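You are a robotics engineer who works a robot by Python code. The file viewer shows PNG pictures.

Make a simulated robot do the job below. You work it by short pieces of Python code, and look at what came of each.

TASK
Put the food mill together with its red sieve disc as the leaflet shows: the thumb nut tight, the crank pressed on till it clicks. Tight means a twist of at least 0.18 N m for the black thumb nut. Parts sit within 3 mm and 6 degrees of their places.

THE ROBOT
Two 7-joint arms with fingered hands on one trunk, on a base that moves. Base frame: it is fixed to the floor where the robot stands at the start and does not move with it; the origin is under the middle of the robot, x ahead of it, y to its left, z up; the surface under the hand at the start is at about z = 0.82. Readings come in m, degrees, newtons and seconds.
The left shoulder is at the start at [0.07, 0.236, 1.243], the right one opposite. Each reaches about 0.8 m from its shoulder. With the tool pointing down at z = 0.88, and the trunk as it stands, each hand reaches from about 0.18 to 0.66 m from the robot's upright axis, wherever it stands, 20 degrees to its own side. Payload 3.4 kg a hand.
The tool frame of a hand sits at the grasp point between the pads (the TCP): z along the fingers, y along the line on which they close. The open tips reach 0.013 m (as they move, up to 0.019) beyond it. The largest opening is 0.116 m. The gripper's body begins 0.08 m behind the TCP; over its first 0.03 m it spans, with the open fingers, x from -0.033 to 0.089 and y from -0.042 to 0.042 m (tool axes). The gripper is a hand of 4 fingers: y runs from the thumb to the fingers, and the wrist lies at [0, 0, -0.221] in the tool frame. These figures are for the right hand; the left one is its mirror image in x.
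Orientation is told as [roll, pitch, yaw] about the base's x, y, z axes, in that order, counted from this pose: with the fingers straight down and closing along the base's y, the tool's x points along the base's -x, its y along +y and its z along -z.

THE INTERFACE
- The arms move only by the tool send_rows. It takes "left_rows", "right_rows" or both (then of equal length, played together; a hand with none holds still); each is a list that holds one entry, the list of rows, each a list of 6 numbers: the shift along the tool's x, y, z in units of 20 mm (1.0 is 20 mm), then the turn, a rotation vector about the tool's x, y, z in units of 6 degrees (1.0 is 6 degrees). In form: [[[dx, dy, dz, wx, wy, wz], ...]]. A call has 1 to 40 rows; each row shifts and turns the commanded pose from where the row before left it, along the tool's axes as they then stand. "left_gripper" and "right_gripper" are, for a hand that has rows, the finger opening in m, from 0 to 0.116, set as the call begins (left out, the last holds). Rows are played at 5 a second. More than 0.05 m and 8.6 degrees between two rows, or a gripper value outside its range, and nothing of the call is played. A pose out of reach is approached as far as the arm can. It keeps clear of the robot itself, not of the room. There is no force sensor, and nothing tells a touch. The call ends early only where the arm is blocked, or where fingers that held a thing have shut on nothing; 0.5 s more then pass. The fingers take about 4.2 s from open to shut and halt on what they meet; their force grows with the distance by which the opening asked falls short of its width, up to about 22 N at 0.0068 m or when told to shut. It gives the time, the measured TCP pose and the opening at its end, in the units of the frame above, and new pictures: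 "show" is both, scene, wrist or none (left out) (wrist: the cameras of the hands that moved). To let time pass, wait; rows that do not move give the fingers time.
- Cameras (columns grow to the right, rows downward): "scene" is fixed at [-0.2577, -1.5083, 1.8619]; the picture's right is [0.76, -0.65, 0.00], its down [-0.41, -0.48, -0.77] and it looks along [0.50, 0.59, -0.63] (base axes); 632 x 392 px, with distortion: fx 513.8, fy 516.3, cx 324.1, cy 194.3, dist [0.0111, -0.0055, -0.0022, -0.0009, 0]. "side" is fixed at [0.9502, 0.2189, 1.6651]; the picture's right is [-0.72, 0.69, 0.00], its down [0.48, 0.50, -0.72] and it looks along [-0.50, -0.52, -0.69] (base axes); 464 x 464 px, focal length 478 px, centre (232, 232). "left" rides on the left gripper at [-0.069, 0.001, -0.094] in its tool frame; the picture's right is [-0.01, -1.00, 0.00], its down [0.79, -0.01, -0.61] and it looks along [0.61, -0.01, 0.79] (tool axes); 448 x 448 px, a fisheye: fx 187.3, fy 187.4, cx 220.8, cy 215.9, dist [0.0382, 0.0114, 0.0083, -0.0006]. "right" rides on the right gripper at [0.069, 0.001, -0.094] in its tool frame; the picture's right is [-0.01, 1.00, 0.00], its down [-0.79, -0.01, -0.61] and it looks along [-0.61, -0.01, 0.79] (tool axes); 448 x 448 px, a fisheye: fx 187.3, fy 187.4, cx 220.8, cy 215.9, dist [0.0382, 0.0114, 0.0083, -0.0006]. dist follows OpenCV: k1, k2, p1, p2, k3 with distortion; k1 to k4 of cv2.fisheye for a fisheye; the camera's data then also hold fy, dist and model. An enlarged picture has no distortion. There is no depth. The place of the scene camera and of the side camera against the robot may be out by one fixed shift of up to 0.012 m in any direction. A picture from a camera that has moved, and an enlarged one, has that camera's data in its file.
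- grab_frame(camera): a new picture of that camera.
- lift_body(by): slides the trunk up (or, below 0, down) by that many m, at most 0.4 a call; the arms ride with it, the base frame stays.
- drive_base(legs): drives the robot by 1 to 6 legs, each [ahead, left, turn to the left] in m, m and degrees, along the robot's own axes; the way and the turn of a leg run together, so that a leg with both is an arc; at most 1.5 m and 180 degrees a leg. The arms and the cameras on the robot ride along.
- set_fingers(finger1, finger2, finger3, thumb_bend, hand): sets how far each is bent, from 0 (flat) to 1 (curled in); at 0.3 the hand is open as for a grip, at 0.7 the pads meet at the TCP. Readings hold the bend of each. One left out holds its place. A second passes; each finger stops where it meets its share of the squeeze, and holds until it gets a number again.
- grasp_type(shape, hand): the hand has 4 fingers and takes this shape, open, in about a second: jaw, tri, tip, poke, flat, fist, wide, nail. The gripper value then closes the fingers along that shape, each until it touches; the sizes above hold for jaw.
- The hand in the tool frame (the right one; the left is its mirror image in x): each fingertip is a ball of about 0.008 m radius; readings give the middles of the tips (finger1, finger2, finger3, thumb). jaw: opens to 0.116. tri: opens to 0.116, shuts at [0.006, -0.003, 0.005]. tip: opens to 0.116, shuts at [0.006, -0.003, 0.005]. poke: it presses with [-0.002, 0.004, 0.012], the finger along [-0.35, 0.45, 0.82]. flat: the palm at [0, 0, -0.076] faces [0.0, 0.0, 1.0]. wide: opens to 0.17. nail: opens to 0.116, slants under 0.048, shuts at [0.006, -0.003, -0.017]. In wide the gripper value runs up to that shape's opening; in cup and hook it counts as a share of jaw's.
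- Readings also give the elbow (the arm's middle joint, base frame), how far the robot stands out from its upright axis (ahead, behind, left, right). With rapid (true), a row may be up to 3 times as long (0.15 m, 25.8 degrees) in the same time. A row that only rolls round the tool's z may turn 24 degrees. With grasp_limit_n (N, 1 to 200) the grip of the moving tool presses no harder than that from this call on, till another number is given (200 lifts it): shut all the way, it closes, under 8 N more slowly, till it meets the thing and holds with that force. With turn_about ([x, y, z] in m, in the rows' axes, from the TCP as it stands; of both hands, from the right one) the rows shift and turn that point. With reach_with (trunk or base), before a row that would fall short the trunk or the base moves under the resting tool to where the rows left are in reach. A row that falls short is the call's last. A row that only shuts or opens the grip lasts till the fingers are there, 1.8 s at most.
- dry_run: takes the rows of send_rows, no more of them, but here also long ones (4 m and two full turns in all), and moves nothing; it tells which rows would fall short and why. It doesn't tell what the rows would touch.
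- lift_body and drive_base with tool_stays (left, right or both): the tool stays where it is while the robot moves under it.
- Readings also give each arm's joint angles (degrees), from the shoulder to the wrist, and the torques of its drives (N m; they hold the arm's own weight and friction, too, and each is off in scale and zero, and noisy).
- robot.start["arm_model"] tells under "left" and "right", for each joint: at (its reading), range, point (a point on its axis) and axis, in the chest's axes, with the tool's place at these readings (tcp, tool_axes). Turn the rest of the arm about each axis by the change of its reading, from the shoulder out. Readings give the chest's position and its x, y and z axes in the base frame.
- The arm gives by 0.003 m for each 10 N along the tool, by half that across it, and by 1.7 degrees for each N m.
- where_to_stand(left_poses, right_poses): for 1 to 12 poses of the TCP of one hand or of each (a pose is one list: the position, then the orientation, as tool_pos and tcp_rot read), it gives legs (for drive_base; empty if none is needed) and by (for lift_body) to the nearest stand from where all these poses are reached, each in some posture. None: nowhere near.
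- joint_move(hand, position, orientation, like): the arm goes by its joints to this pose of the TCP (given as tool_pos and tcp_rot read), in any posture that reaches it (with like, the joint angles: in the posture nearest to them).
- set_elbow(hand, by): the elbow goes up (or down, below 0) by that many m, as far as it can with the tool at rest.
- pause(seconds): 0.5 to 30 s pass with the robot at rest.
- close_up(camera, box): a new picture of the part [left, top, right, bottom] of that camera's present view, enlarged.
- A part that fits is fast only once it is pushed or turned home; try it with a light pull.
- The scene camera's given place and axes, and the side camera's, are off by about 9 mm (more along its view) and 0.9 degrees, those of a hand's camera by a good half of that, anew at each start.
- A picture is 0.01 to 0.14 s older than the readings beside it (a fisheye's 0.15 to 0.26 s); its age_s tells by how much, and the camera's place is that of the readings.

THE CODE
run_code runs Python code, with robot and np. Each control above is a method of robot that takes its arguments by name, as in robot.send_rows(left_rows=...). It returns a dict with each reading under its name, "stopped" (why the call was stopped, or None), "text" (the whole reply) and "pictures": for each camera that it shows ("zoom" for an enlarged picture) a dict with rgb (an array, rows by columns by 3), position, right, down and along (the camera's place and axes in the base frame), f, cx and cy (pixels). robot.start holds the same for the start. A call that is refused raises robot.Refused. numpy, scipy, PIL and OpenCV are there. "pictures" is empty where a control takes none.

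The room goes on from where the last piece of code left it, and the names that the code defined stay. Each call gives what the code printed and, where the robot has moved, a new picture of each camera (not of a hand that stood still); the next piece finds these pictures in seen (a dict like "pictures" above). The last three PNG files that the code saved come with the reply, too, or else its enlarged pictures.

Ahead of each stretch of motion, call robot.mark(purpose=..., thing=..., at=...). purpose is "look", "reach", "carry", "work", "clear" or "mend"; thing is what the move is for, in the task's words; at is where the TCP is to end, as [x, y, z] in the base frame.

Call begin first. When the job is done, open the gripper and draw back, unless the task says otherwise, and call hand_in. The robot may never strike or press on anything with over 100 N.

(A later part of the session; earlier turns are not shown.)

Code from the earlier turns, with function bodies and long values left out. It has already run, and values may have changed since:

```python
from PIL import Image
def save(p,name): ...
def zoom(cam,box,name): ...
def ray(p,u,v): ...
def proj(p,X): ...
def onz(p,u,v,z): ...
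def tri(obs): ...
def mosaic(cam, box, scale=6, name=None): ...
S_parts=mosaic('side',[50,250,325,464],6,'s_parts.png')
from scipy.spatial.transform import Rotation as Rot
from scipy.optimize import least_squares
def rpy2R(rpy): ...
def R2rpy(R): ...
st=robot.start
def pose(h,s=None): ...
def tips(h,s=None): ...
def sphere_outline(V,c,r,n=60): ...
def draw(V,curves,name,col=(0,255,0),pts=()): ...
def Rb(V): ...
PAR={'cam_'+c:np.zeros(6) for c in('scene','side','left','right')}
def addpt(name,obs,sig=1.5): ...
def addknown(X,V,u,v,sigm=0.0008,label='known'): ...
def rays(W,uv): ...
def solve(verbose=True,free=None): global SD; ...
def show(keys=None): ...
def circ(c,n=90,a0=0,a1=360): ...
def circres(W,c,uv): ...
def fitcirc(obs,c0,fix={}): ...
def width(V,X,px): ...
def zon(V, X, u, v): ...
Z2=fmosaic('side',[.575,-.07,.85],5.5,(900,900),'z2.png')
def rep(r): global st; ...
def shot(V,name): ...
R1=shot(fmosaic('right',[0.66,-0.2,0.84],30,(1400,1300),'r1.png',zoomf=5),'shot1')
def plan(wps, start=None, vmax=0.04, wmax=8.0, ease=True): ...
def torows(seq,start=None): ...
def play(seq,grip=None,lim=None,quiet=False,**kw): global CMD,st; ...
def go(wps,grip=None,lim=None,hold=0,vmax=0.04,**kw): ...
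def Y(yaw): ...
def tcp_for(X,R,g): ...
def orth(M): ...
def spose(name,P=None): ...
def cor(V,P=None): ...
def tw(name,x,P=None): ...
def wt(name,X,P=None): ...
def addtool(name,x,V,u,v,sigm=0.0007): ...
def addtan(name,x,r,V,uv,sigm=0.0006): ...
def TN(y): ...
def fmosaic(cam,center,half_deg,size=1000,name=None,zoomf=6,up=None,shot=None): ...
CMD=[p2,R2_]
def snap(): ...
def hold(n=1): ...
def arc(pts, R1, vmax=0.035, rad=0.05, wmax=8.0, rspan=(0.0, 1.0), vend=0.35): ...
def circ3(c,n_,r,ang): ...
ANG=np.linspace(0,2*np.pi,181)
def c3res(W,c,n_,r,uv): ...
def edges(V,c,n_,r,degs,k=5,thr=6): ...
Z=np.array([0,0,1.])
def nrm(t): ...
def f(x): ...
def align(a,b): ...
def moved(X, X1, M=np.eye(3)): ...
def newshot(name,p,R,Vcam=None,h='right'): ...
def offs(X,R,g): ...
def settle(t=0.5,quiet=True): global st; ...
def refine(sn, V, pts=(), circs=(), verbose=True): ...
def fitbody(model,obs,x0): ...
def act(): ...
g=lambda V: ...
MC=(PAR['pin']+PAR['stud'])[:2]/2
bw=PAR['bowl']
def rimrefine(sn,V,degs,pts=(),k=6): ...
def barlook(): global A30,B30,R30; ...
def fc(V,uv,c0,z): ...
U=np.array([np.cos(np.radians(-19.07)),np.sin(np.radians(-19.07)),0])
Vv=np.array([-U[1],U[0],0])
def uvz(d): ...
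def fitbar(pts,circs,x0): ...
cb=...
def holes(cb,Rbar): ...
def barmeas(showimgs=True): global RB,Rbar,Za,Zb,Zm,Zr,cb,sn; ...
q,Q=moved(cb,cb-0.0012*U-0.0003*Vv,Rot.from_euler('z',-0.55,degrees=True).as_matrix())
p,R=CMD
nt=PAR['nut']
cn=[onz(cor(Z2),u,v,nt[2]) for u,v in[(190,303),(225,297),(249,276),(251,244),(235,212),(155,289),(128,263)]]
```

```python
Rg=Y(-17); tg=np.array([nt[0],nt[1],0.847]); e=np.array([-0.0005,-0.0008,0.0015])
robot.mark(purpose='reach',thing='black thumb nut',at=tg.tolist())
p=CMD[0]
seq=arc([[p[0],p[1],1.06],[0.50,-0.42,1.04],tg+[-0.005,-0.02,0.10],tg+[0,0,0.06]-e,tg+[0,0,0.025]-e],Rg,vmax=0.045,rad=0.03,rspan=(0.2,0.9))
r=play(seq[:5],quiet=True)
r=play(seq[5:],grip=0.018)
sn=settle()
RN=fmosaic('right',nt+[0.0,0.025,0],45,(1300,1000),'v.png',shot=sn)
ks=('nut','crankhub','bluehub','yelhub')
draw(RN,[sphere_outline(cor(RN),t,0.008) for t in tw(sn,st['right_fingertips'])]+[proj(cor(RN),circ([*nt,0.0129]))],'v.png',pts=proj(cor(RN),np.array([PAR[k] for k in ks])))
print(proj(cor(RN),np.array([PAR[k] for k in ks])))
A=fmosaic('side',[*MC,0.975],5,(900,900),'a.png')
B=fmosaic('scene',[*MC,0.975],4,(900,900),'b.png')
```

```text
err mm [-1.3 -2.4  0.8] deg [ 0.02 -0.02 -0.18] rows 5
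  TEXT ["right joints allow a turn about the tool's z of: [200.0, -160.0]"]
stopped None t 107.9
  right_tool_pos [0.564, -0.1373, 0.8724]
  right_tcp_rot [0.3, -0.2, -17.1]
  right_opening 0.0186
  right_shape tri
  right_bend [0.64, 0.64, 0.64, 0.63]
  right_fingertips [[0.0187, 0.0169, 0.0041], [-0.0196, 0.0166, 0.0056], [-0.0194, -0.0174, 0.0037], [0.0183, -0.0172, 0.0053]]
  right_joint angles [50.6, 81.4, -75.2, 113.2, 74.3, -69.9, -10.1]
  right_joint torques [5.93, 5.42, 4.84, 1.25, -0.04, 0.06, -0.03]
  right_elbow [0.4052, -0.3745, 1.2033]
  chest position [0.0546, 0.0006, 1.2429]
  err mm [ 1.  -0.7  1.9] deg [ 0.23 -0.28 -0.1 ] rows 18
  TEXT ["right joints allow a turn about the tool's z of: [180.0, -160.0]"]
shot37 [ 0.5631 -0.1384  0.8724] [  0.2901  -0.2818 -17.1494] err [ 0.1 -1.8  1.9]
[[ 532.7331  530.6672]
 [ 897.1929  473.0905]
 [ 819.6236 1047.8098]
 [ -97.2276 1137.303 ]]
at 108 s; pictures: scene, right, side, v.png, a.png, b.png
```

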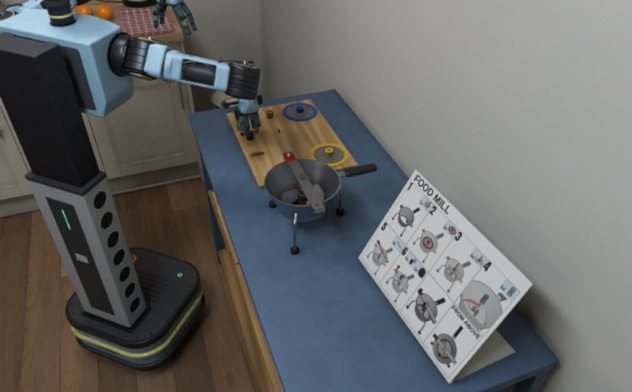

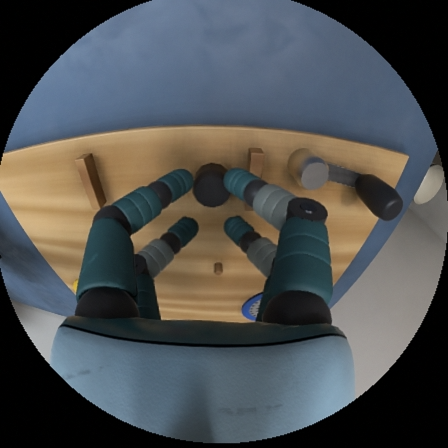

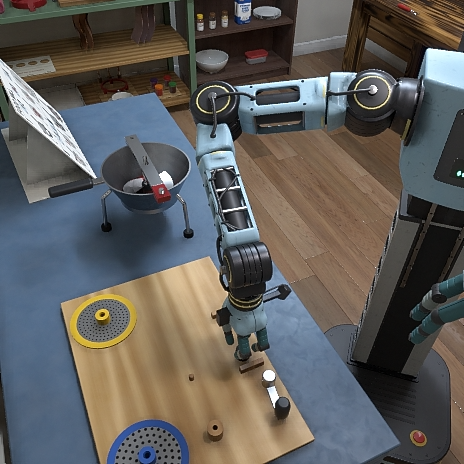

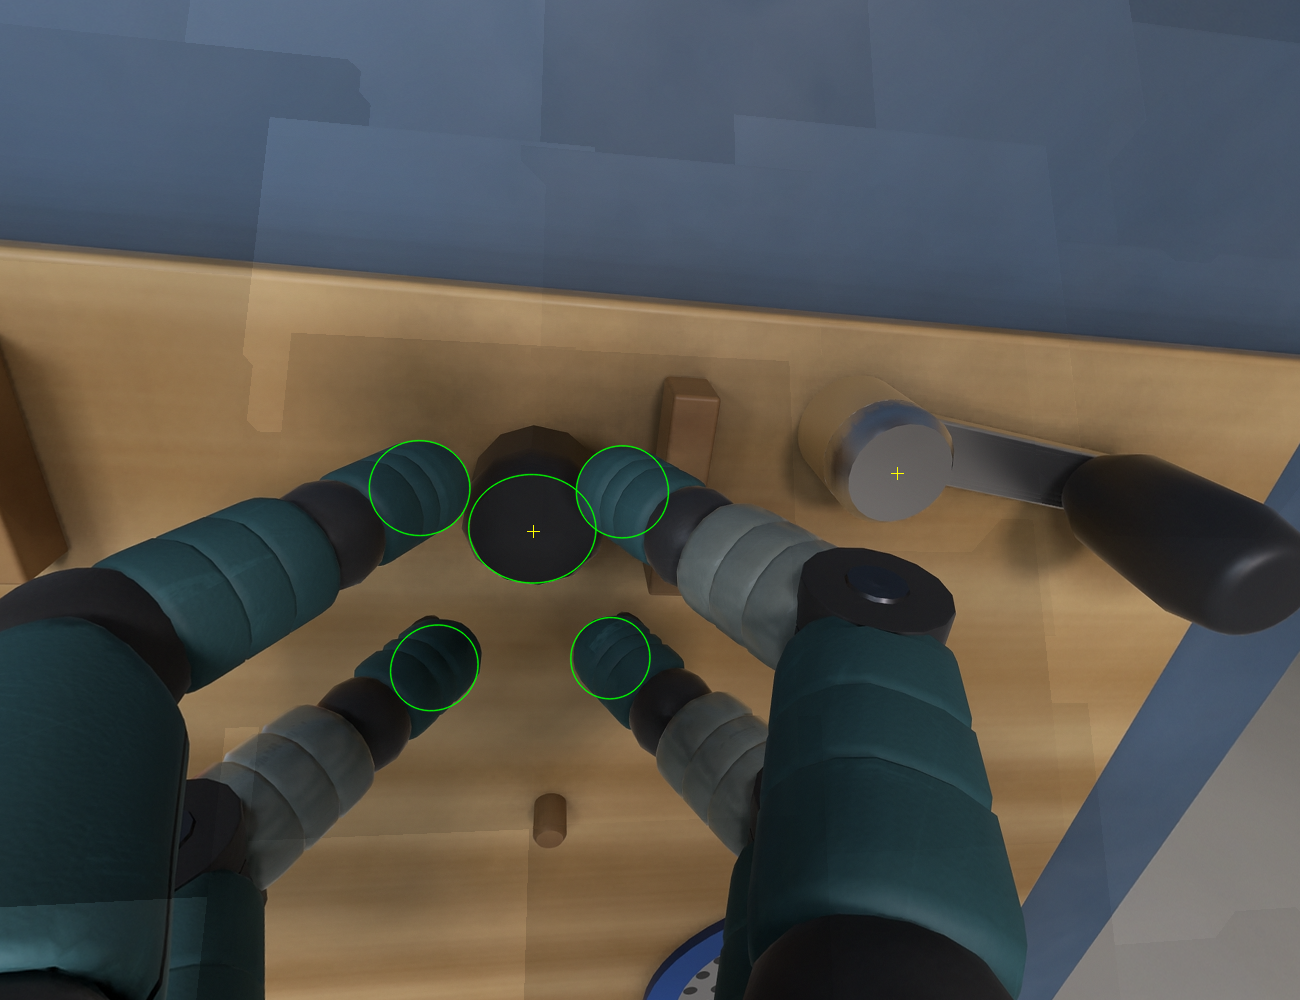

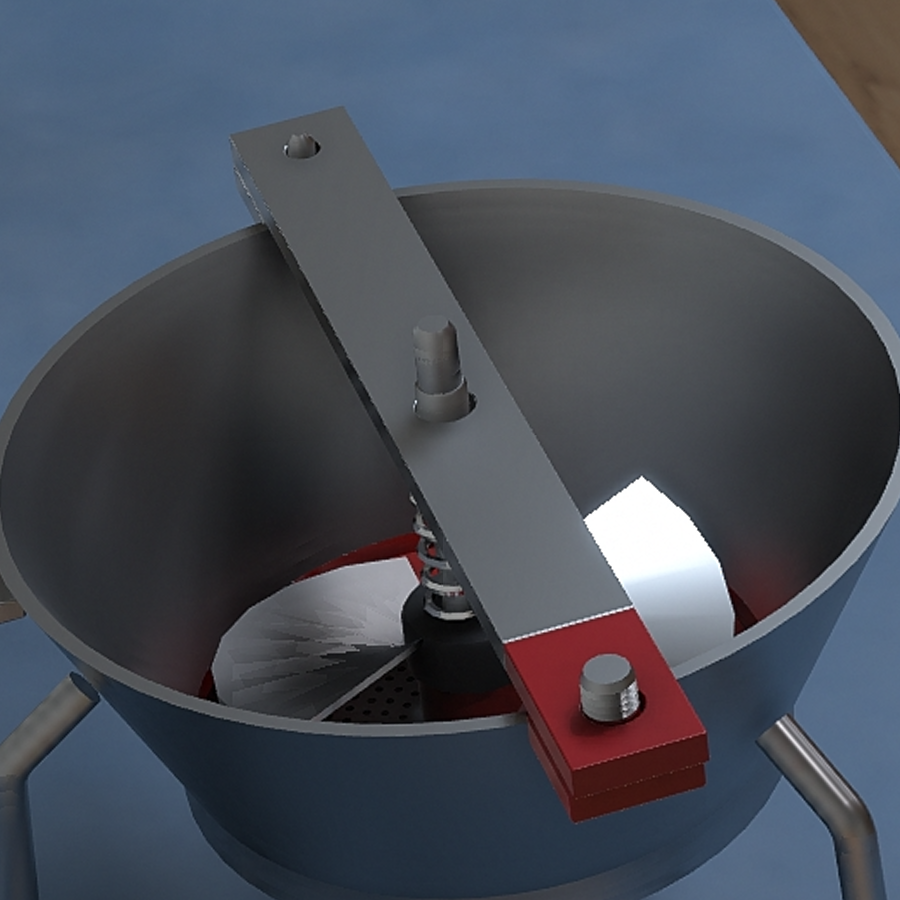

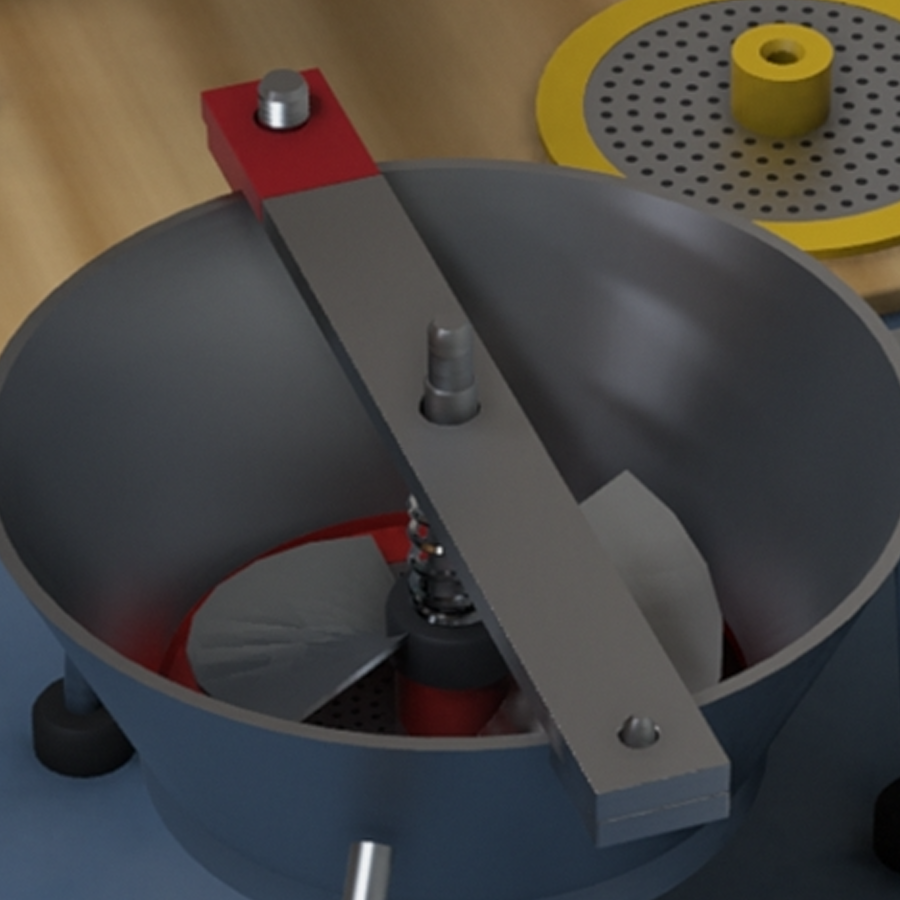

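```python
A37,B37=A,B
print(wt(sn,nt))
q,Q=moved(tw(sn,[0,0,0]),[nt[0],nt[1]-0.0002,0.8475],Rg@spose(sn)[1].T)
r=go([(q+[0,0,0.016],Q,0.01),(q,Q,0.006)],quiet=True)
print(st['right_joint torques'])
r=play(hold(3),grip=0.0,lim=8)
sn=settle(quiet=False)
def gam(V,n,g=0.55): Image.fromarray((np.clip((V['rgb']/255.)**g,0,1)*255).astype(np.uint8)).save(n)
V=fmosaic('right',tw(sn,[0,0,0.005]),20,(800,800),'v.png',shot=sn,zoomf=8); gam(V,'v.png')
A=fmosaic('side',nt,3,(700,600),'a.png'); B=fmosaic('scene',nt,1.6,(700,600),'b.png')
```

```text
[0.0009 0.0007 0.0211]
  err mm [ 1.4 -2.1  1.9] deg [-0.12 -0.36 -0.25] rows 4
  TEXT ["right joints allow a turn about the tool's z of: [180.0, -160.0]"]
[6.03, 4.7, 4.72, 0.86, -0.01, 0.16, -0.02]
stopped None t 111.1
  right_tool_pos [0.5638, -0.1377, 0.8472]
  right_tcp_rot [-0.3, -0.1, -17.1]
  right_opening 0.004
  right_shape tri
  right_bend [0.69, 0.71, 0.7, 0.69]
  right_fingertips [[0.0184, 0.0088, 0.0041], [-0.0188, 0.0076, 0.0034], [-0.0189, -0.0085, 0.0041], [0.0196, -0.0081, 0.0039]]
  right_joint angles [48.7, 78.6, -76.4, 110.0, 72.4, -67.8, -10.0]
  right_joint torques [6.71, 5.41, 4.86, 1.04, 0.07, -0.02, -0.09]
  right_elbow [0.4084, -0.373, 1.1958]
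  chest position [0.0545, 0.0006, 1.2429]
  err mm [ 1.4 -1.9  1.6] deg [-0.12 -0.36 -0.25] rows 3
  TEXT ["right joints allow a turn about the tool's z of: [180.0, -160.0]"]
stopped None t 111.6
  right_tool_pos [0.5638, -0.1377, 0.8472]
  right_tcp_rot [-0.3, -0.1, -17.1]
  right_opening 0.0038
  right_shape tri
  right_bend [0.69, 0.71, 0.7, 0.69]
  right_fingertips [[0.0184, 0.0088, 0.0041], [-0.0188, 0.0076, 0.0034], [-0.0189, -0.0085, 0.0041], [0.0196, -0.0081, 0.0039]]
  right_joint angles [48.7, 78.6, -76.4, 110.0, 72.4, -67.8, -10.0]
  right_joint torques [6.61, 5.55, 4.88, 1.06, 0.04, -0.04, -0.06]
  right_elbow [0.4084, -0.373, 1.1958]
  chest position [0.0546, 0.0006, 1.2429]
shot38 [ 0.563  -0.1375  0.8478] [ -0.3144  -0.0295 -17.119 ] err [ 0.6 -1.7  2.1]
at 112 s; pictures: scene, right, side, v.png, a.png, b.png
```

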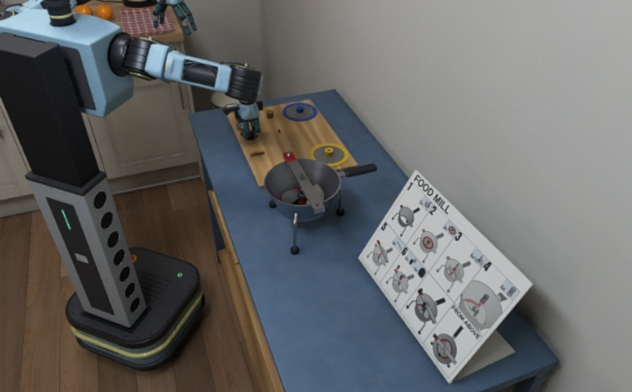

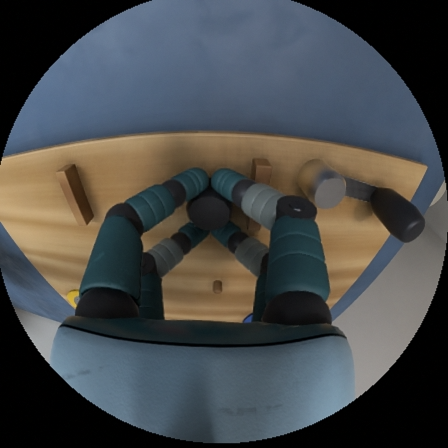

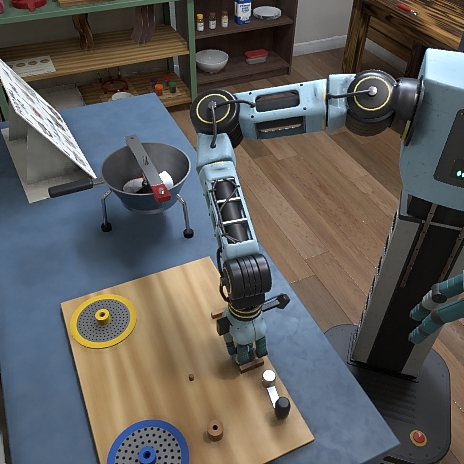

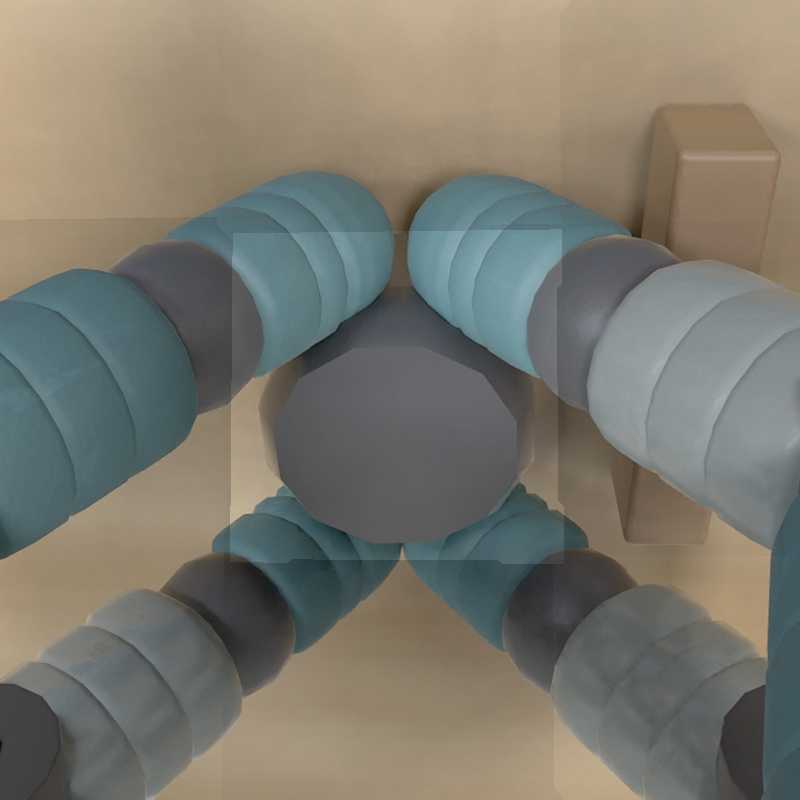

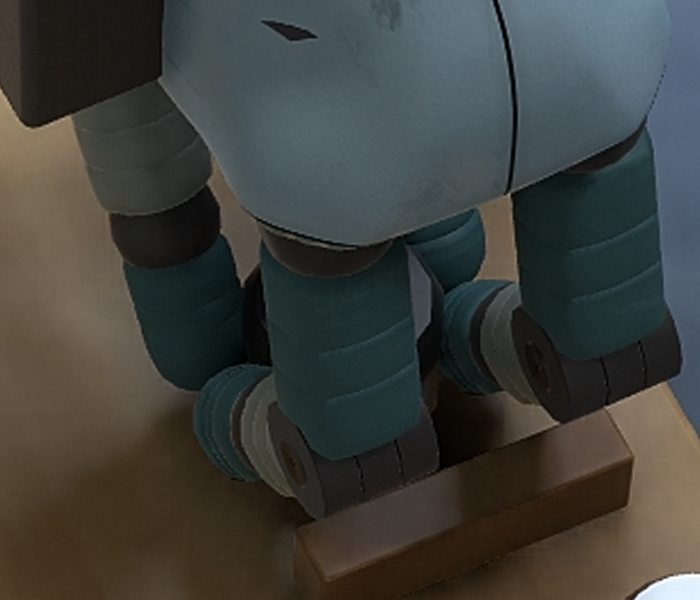

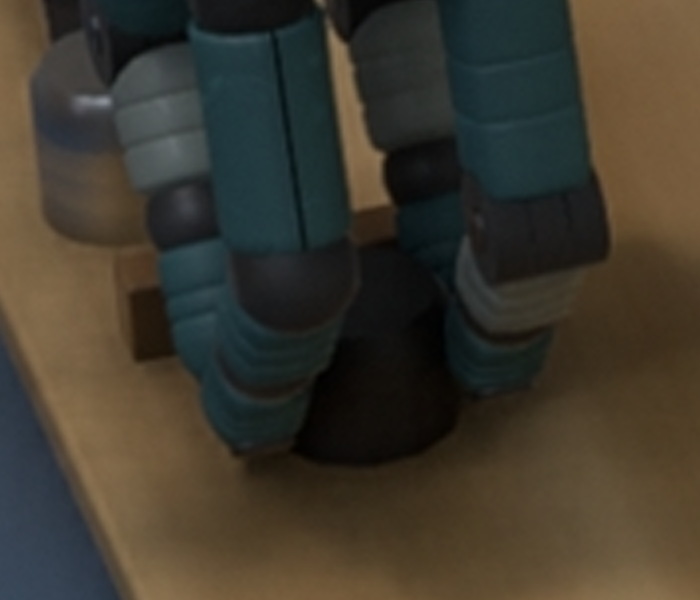

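```python
SD_=PAR['stud'].copy()
robot.mark(purpose='carry',thing='black thumb nut',at=[float(SD_[0]),float(SD_[1]),1.011])
Rg=Y(58); e=np.array([-0.001,-0.001,0.001]); tg=np.array([SD_[0],SD_[1],1.021])-e
p=CMD[0]
seq=arc([[p[0],p[1],0.90],[0.53,-0.32,1.045],[tg[0],tg[1],1.05],tg],Rg,vmax=0.04,rad=0.04,rspan=(0.15,0.9))
print(robot.dry_run(right_rows=[torows(seq)])['text'])
r=play(seq)
sn=settle()
RS=fmosaic('right',tw(sn,[0.03,0,0.02]),48,(1100,1100),'v.png',shot=sn); gam(RS,'v.png',0.7)
AS=fmosaic('side',SD_+[0,0,0.012],2,(700,700),'a.png',zoomf=8); gam(AS,'a.png',0.6)
BS=fmosaic('scene',SD_+[0,0,0.012],1.4,(700,700),'b.png',zoomf=8); gam(BS,'b.png',0.6)
```

```text
every row is in reach
right fingertips at the last pose, as now bent (base frame): [[0.46, -0.501, 1.017], [0.482, -0.469, 1.017], [0.494, -0.477, 1.017], [0.474, -0.51, 1.017]]
stopped None t 116.2
  right_tool_pos [0.4777, -0.4899, 1.0222]
  right_tcp_rot [0.1, -0.3, 58.1]
  right_opening 0.0024
  right_shape tri
  right_bend [0.7, 0.71, 0.7, 0.72]
  right_fingertips [[0.0189, 0.0079, 0.0039], [-0.0188, 0.0076, 0.0034], [-0.0186, -0.0075, 0.0037], [0.019, -0.0069, 0.0033]]
  right_joint angles [72.3, 136.3, -86.3, 103.3, 100.8, -78.6, -152.7]
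  right_joint torques [-3.11, 3.77, 5.56, -1.03, -0.02, 0.05, -0.04]
  right_elbow [0.1773, -0.4387, 1.2986]
  chest position [0.0527, -0.0003, 1.2432]
  err mm [-0.6 -2.5  2.2] deg [ 0.31 -0.07  0.1 ] rows 20
  TEXT ["right joints allow a turn about the tool's z of: [360.0, -20.0]"]
shot39 [ 0.4777 -0.4906  1.0219] [ 0.0808 -0.2472 57.9953] err [-0.6 -3.1  1.9]
at 117 s; pictures: scene, right, side, v.png, a.png, b.png
```

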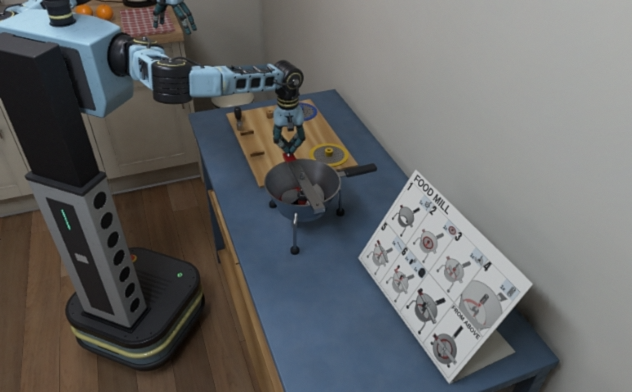

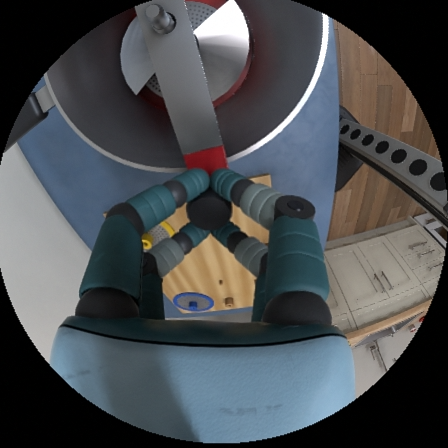

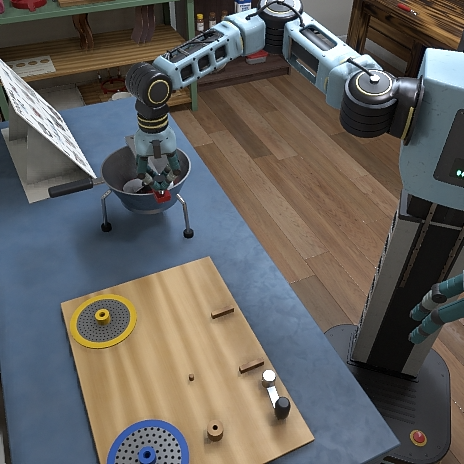

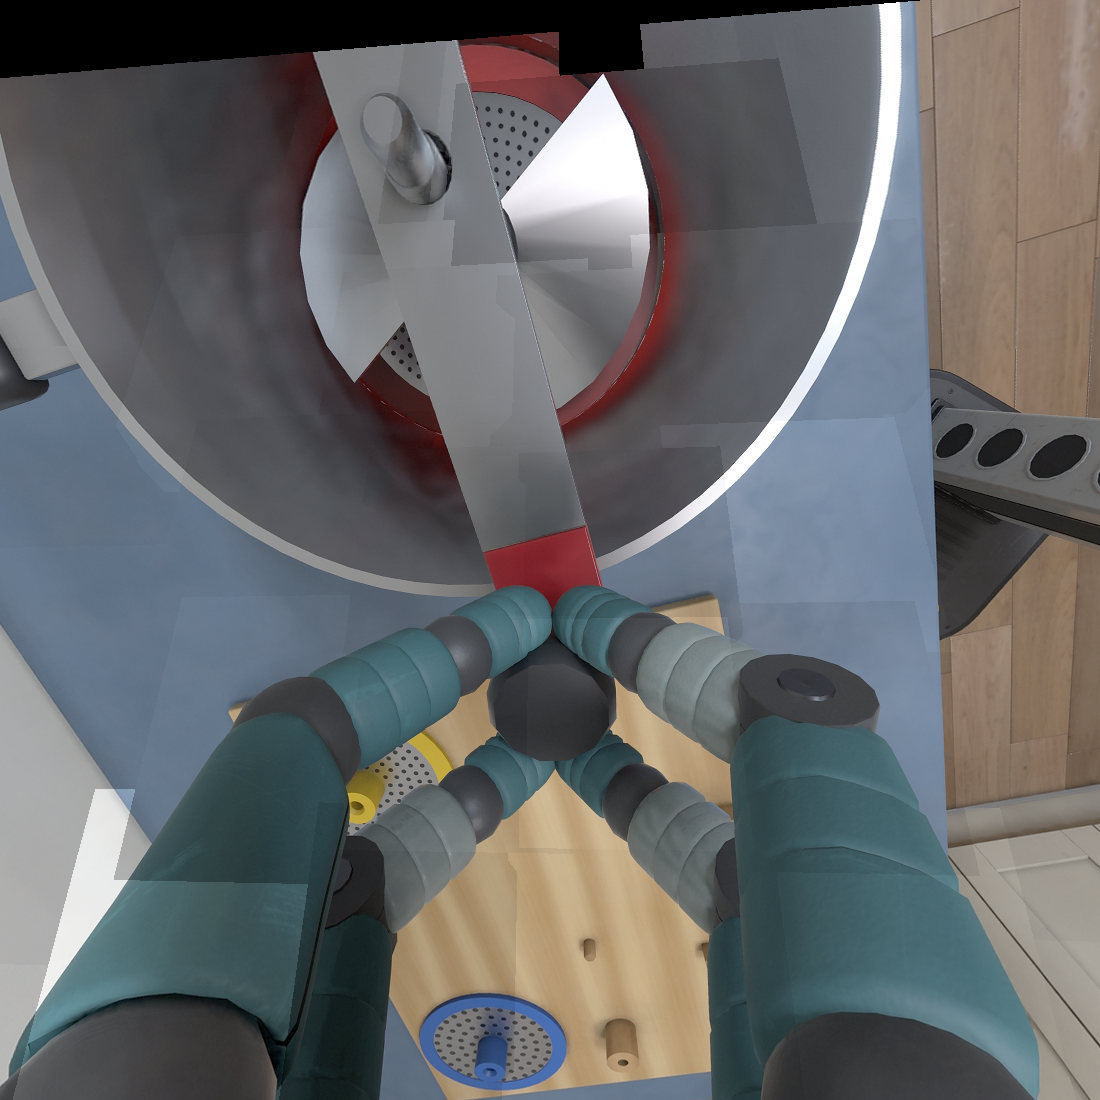

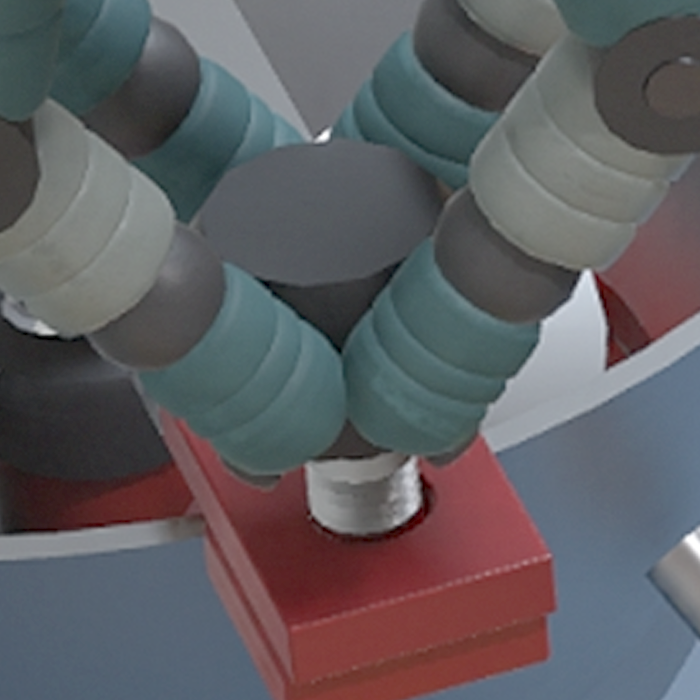

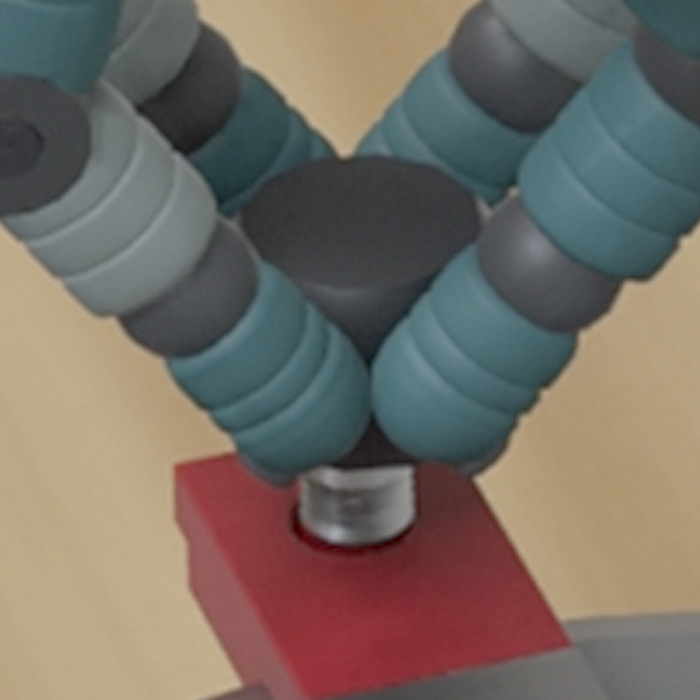

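```python
rimrefine(sn,RS,np.r_[np.arange(-35,55,6),np.arange(90,165,6)],[(PAR['yelhub'],(358,808),1.5),(PAR['bluehub'],(489,1073),1.5)],k=6)
NZ=fmosaic('right',tw(sn,[0,0,-0.004]),10,(800,700),'n.png',shot=sn,zoomf=5); gam(NZ,'n.png',0.5)
print(tri([(cor(AS),322,212),(cor(BS),362,221)]))
print(proj(cor(AS),np.array([[*SD_[:2],0.9868],SD_])),proj(cor(BS),np.array([[*SD_[:2],0.9868],SD_])))
```

```text
refined shot39 [ 0.4775 -0.4902  1.0218] [ 0.0804 -0.2234 57.9487] [-1.7 -0.1  0.3 -0.6 -0.2  0.  -0.1  0.2  0.1  0.   0.1  0.1 -0.  -0.1  0.1  0.  -0.2 -0.3  0.1 -0.1 -0.1  0.   0.1  0.3  0.2  0.2  0.1 -0.3  0.2  0.   0.4
  0.  -0.1 -0.1 -0.1 -0.   0.  -0.   0.  -0.   0.1 -0.   0.   0.1 -0.3  0.3  0.   0.1  0.1 -0.   0.3  0.  -0.  -0.2 -0.1 -0.3 -0.3  0.   0.  -0.3  0.5 -0.1
 -0.3  0.2 -0.6]
(array([ 0.4776, -0.4906,  1.0265]), [0.00015057818543623433, 0.0001505781854362817])
[[368.0516 512.2068]
 [359.7217 437.6791]] [[354.6855 521.13  ]
 [352.4165 442.3235]]
at 117 s; pictures: n.png
```

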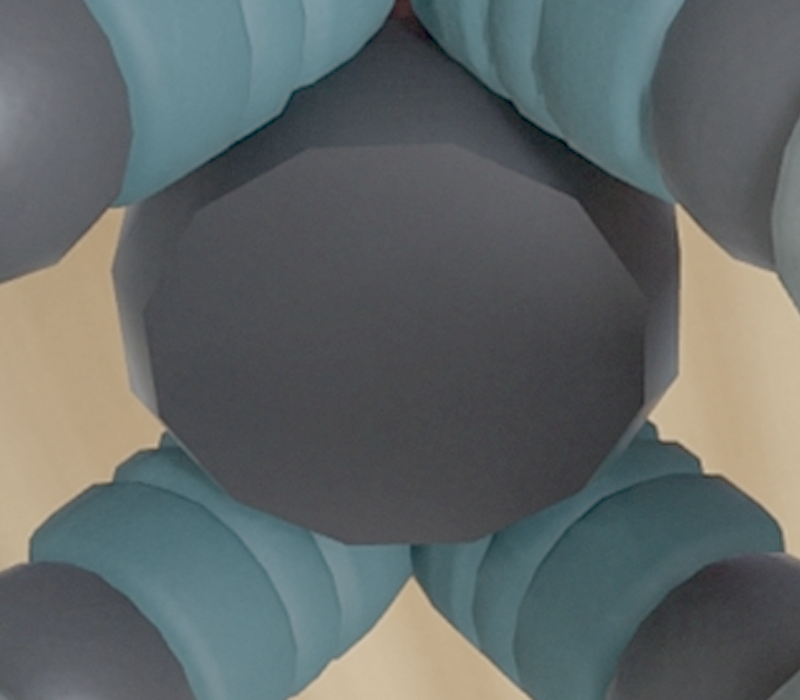

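```python
def fitnut(V,uvs,extra=(),r=None):
    # uvs: corners, clockwise in the picture (None if hidden)
    W=cor(V); idx=[i for i,u in enumerate(uvs) if u is not None]; uv=np.array([uvs[i] for i in idx],float)
    c0=tw(V['shot'],[0,0,-0.0047]); X0=onz(W,*uv[0],c0[2]); a0=np.arctan2(*(X0-c0)[1::-1])+idx[0]*np.pi/6
    def f(x):
        P_=circ3(x[:3],nrm(x[3:5]),x[6] if r is None else r,x[5]-np.array(idx)*np.pi/6)
        return np.concatenate([(proj(W,P_)-uv).ravel()/2]+[(proj(cor(E),x[:3])[0]-e)/2 for E,e in extra])
    s=least_squares(f,[*c0,0,0,a0,0.013],x_scale=0.001,loss='soft_l1'); print(s.fun.round(1)); return s.x
x=fitnut(NZ,[(313,147),(455,143),(578,200),(645,300),(644,405),(578,493),(468,543),(346,544),(234,497),(160,416),(145,315),(195,211)],[(AS,(322,212)),(BS,(362,221))])
print(x,np.degrees(x[3:6])); ntop=x[:3]; nax=nrm(x[3:5]); NR=x[6]
print('in tool',wt(sn,ntop),spose(sn)[1].T@nax,'bottom',ntop-0.0217*nax,SD_)
```

```text
[ 0.   0.6 -0.4  0.7 -0.3  0.4  0.2 -1.1 -0.3 -0.1  0.  -0.1  1.1 -0.2  0.   0.4 -0.3  1.2 -0.6 -0.5 -0.6 -2.7  1.8 -0.2 -0.1  0.1 -1.4 -0.3]
[ 0.4776 -0.4904  1.0266 -0.009   0.     -1.8628  0.013 ] [  -0.5171    0.0005 -106.7288]
in tool [ 0.0001 -0.0001 -0.0048] [ 0.0009  0.0091 -1.    ] bottom [ 0.4778 -0.4904  1.0049] [ 0.4773 -0.4884  0.9971]
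at 117 s; pictures: none, as the robot has not moved
```

```python
AM=robot.start['arm_model']['right']
def jac(s=None):
    s=s or st; q=np.radians(np.array(s['right_joint angles'])-np.array(AM['at']))
    R=np.eye(3); t=np.zeros(3); ax=[]; pt=[]
    for a,p,d in zip(np.array(AM['axis']),np.array(AM['point']),q):
        a=R@a; p=R@p+t; ax.append(a); pt.append(p); M=Rot.from_rotvec(a/np.linalg.norm(a)*d).as_matrix(); R=M@R; t=M@(t-p)+p
    tcp=R@np.array(AM['tcp'])+t; C=np.array(s['chest axes']).T
    return np.array([np.r_[C@np.cross(a,tcp-p),C@a] for a,p in zip(ax,pt)])
def force(ref):
    # force that the hand puts on the thing, from the change of the torques
    J=jac()[:6,:3]; d=(np.array(st['right_joint torques'])-ref)[:6]; w=1/np.array([.4,.4,.3,.3,.08,.08])
    return np.linalg.lstsq(J*w[:,None],d*w,rcond=None)[0].round(1)
print(jac().round(3))
NT=wt(sn,ntop); NB=wt(sn,ntop-0.0217*nax)
q,Q=moved(tw(sn,NB),[SD_[0],SD_[1],0.999])
r=go([(q,Q,0.004)],quiet=True); T0=[st['right_joint torques']]
def nutmeas(degs=None,t=0.5):
    global sn,RS,AS,BS
    sn=settle(t)
    AS=fmosaic('side',SD_+[0,0,0.008],2,(550,550),zoomf=8); BS=fmosaic('scene',SD_+[0,0,0.008],1.45,(550,550),zoomf=8)
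    RS=fmosaic('right',tw(sn,NT),12,(550,550),shot=sn,zoomf=4)
    if degs is not None:
        RB=fmosaic('right',tw(sn,[0.03,0,0.02]),48,(1100,1100),shot=sn)
        refine(sn,RB,(),[(bw[:3],rr,edges(RB,bw[:3],Z,rr,degs,k=7,thr=8)) for rr in bw[3:5]],verbose=False)
    print('nut bottom - stud top',((tw(sn,NB)-SD_)*1000).round(2),st['right_joint torques'],'q7',st['right_joint angles'][6],'open',st['right_opening'],st['right_fingertips'])
    ims=[]
    for V in(AS,BS,RS):
        W=cor(V); G=dict(V,rgb=(np.clip((V['rgb']/255.)**0.6,0,1)*255).astype(np.uint8))
        ims.append(draw(G,[proj(W,circ3(tw(sn,NT),spose(sn)[1][:,2],0.0128,ANG))],'q.png',pts=proj(W,np.array([PAR['tab1'],PAR['tab2']])) if V is not RS else ()))
    Image.fromarray(np.hstack(ims)).save('q.png')
DG=np.r_[np.arange(-35,55,6),np.arange(90,165,6)]
nutmeas(DG); T0.append(st['right_joint torques']); T0=np.mean(T0,0)
```

```text
[[ 0.192  0.106  0.066  0.484 -0.875 -0.   ]
 [-0.27  -0.297  0.121 -0.265 -0.146 -0.953]
 [ 0.275 -0.004  0.32  -0.269 -0.938  0.219]
 [ 0.004  0.343 -0.06   0.205  0.166  0.964]
 [ 0.018  0.216  0.001  0.978 -0.081 -0.194]
 [ 0.221 -0.018  0.001 -0.083 -0.997 -0.005]
 [-0.    -0.    -0.     0.006  0.004 -1.   ]]
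  err mm [-1.8 -1.8  1.3] deg [ 0.31 -0.07  0.1 ] rows 2
  TEXT ["right joints allow a turn about the tool's z of: [360.0, -20.0]"]
shot40 [ 0.4764 -0.4879  1.0152] [ 0.0939 -0.2461 57.9917] err [-1.4 -2.5  1.1]
nut bottom - stud top [0.01 0.3  1.76] [-3.21, 3.68, 5.6, -1.36, 0.0, -0.01, -0.07] q7 -152.2 open 0.0034 [[0.0189, 0.0079, 0.0037], [-0.0188, 0.0076, 0.0034], [-0.0195, -0.0081, 0.0025], [0.019, -0.0069, 0.0033]]
at 118 s; pictures: scene, right, side, q.png
```

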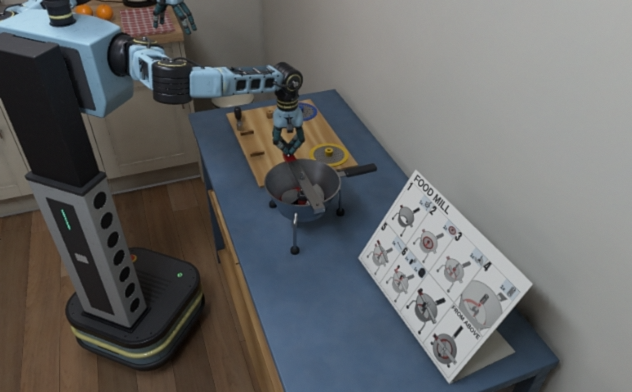

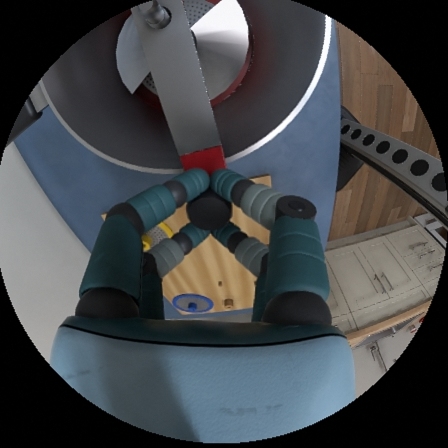

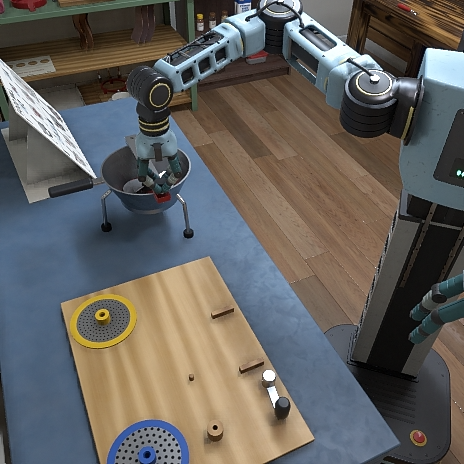

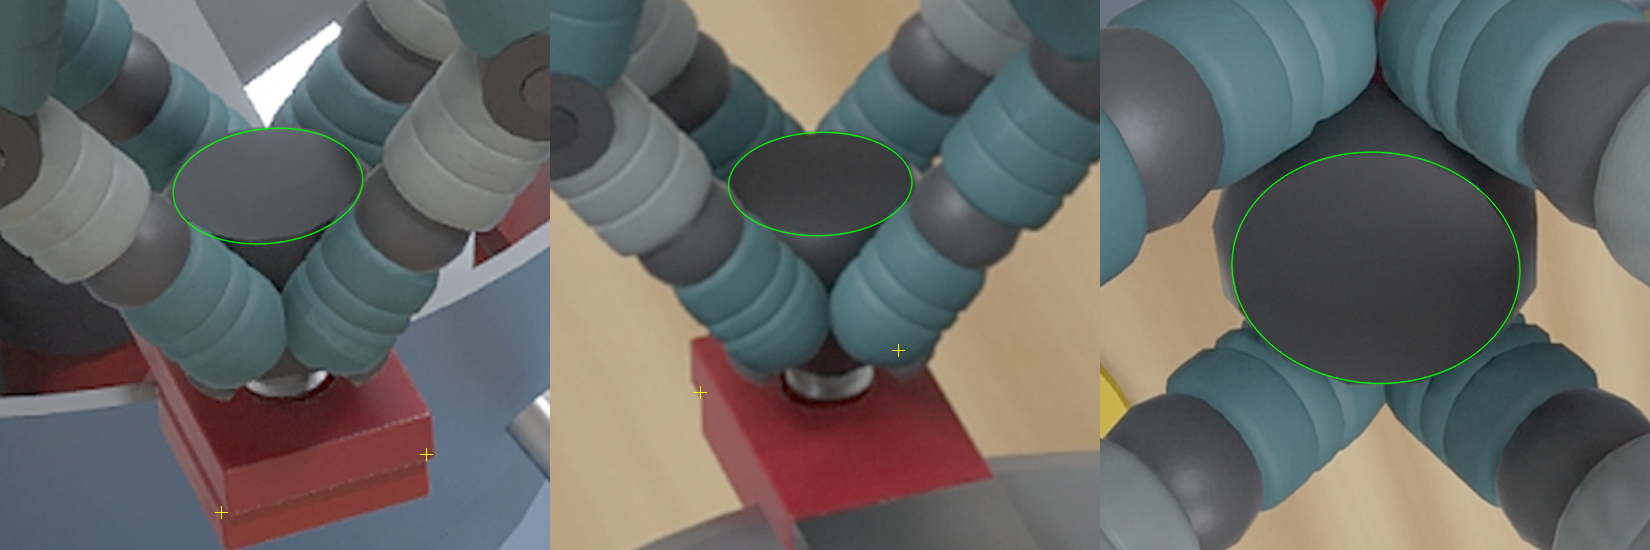

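```python
for i,dz in enumerate([0.0035,0.002,0.002,0.002,0.002]):
    p,R=CMD
    r=go([(p-[0,0,dz],R,0.002)],quiet=True)
    F=force(T0); print(i,st['right_tool_pos'],st['right_joint torques'],F)
    if F[2]<-2.0: break
nutmeas(DG); print(force(T0))
```

```text
err mm [-1.9 -2.9  2. ] deg [ 0.31 -0.07  0.1 ] rows 2
  TEXT ["right joints allow a turn about the tool's z of: [360.0, -20.0]"]
0 [0.4759, -0.4884, 1.0126] [-3.05, 3.52, 5.44, -1.32, 0.02, -0.04, -0.06] [ 0.   0.1 -0.6]
  err mm [-1.6 -2.2  0.6] deg [ 0.22 -0.02 -0.1 ] rows 1
  TEXT ["right joints allow a turn about the tool's z of: [360.0, -20.0]"]
1 [0.4762, -0.4877, 1.0092] [-3.16, 3.07, 5.62, -1.55, 0.06, 0.11, -0.06] [ 0.7  0.1 -0.8]
  err mm [ 0.3 -2.8  3.2] deg [ 0.17 -0.11 -0.1 ] rows 1
  TEXT ["right joints allow a turn about the tool's z of: [360.0, -20.0]"]
2 [0.4781, -0.4883, 1.0098] [-3.33, 2.82, 4.34, 0.0, 0.47, 0.02, -0.07] [ 0.3  2.2 -4.3]
shot41 [ 0.4773 -0.4884  1.0098] [-0.0683 -0.1663 57.9647] err [-0.5 -2.9  3.2]
nut bottom - stud top [-0.05  0.   -4.87] [-2.98, 2.59, 4.23, -0.48, 0.58, -0.04, -0.07] q7 -152.1 open 0.0036 [[0.0184, 0.0089, 0.003], [-0.0188, 0.0076, 0.0034], [-0.0189, -0.0082, 0.0027], [0.0196, -0.0066, 0.0035]]
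[ 0.1  2.5 -4.2]
at 122 s; pictures: scene, right, side, q.png
```

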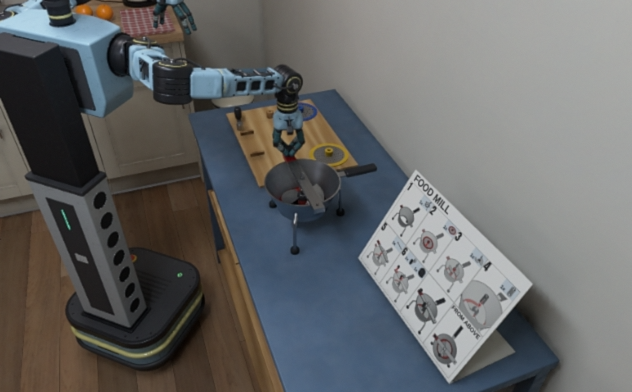

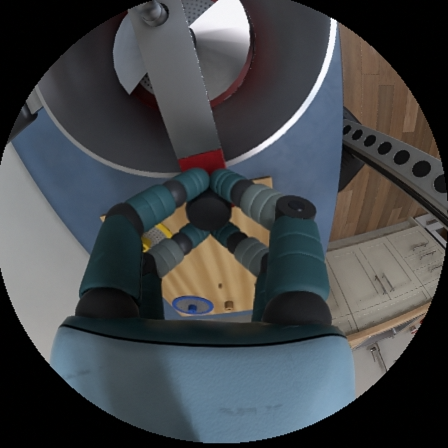

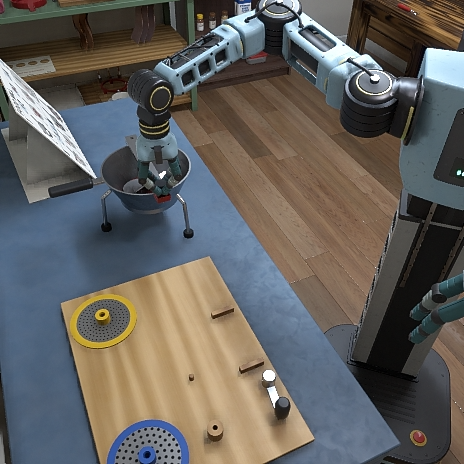

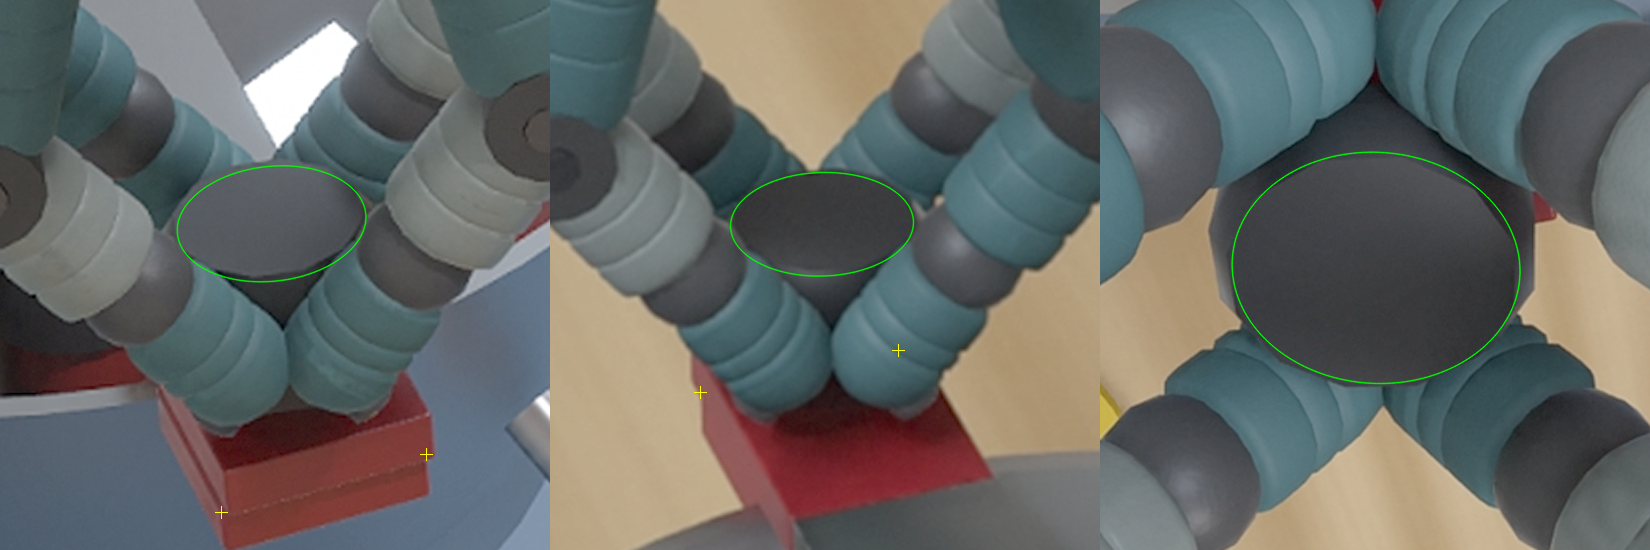

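```python
robot.mark(purpose='work',thing='black thumb nut',at=[float(SD_[0]),float(SD_[1]),1.004])
def screw(deg,dz=0.0,step=8.4,**kw):
    p,R=CMD; n=int(np.ceil(abs(deg)/step-1e-6))
    seq=[(p-[0,0,dz*i/n],R@Rot.from_euler('z',deg*i/n,degrees=True).as_matrix()) for i in range(1,n+1)]
    return play(seq,quiet=True,**kw)
def nutpos():
    c=tw(sn,NT)
    for k in(9,5,4):
        ob=[(V,edges(dict(V,rgb=(np.clip((V['rgb']/255.)**0.6,0,1)*255).astype(np.uint8)),c,Z,0.0128,np.arange(0,360,8),k=k,thr=1.2)) for V in(AS,BS)]
        c=fitcirc(ob,[*c,0.0128],{3:0.0128})[0][:3]
    print('nut top',((c-SD_)*1000).round(2),'gap to bar',round((c[2]-0.0217-0.987)*1000,2)); return c
n0=nutpos()
r=screw(150,0.0006)
nutmeas(); print(force(T0)); n1=nutpos()
```

```text
nut top [-0.09 -0.43 17.67] gap to bar 6.07
  err mm [ 1.1 -3.5  2.9] deg [-0.31 -0.39  0.1 ] rows 18
  TEXT ["right joints allow a turn about the tool's z of: [210.0, -170.0]"]
shot42 [ 0.4778 -0.4888  1.0085] [  0.2817  -0.1255 -91.9331] err [-0.  -3.3  2.5]
nut bottom - stud top [ 0.25 -0.32 -5.52] [-3.03, 4.65, 3.6, -0.08, 0.94, -0.71, -0.04] q7 -3.8 open 0.0041 [[0.0184, 0.0089, 0.003], [-0.0188, 0.0076, 0.0034], [-0.0195, -0.0073, 0.0026], [0.0196, -0.0066, 0.0035]]
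[-3.2  4.  -1.1]
nut top [-0.05 -0.37 16.94] gap to bar 5.33
at 126 s; pictures: scene, right, side, q.png
```

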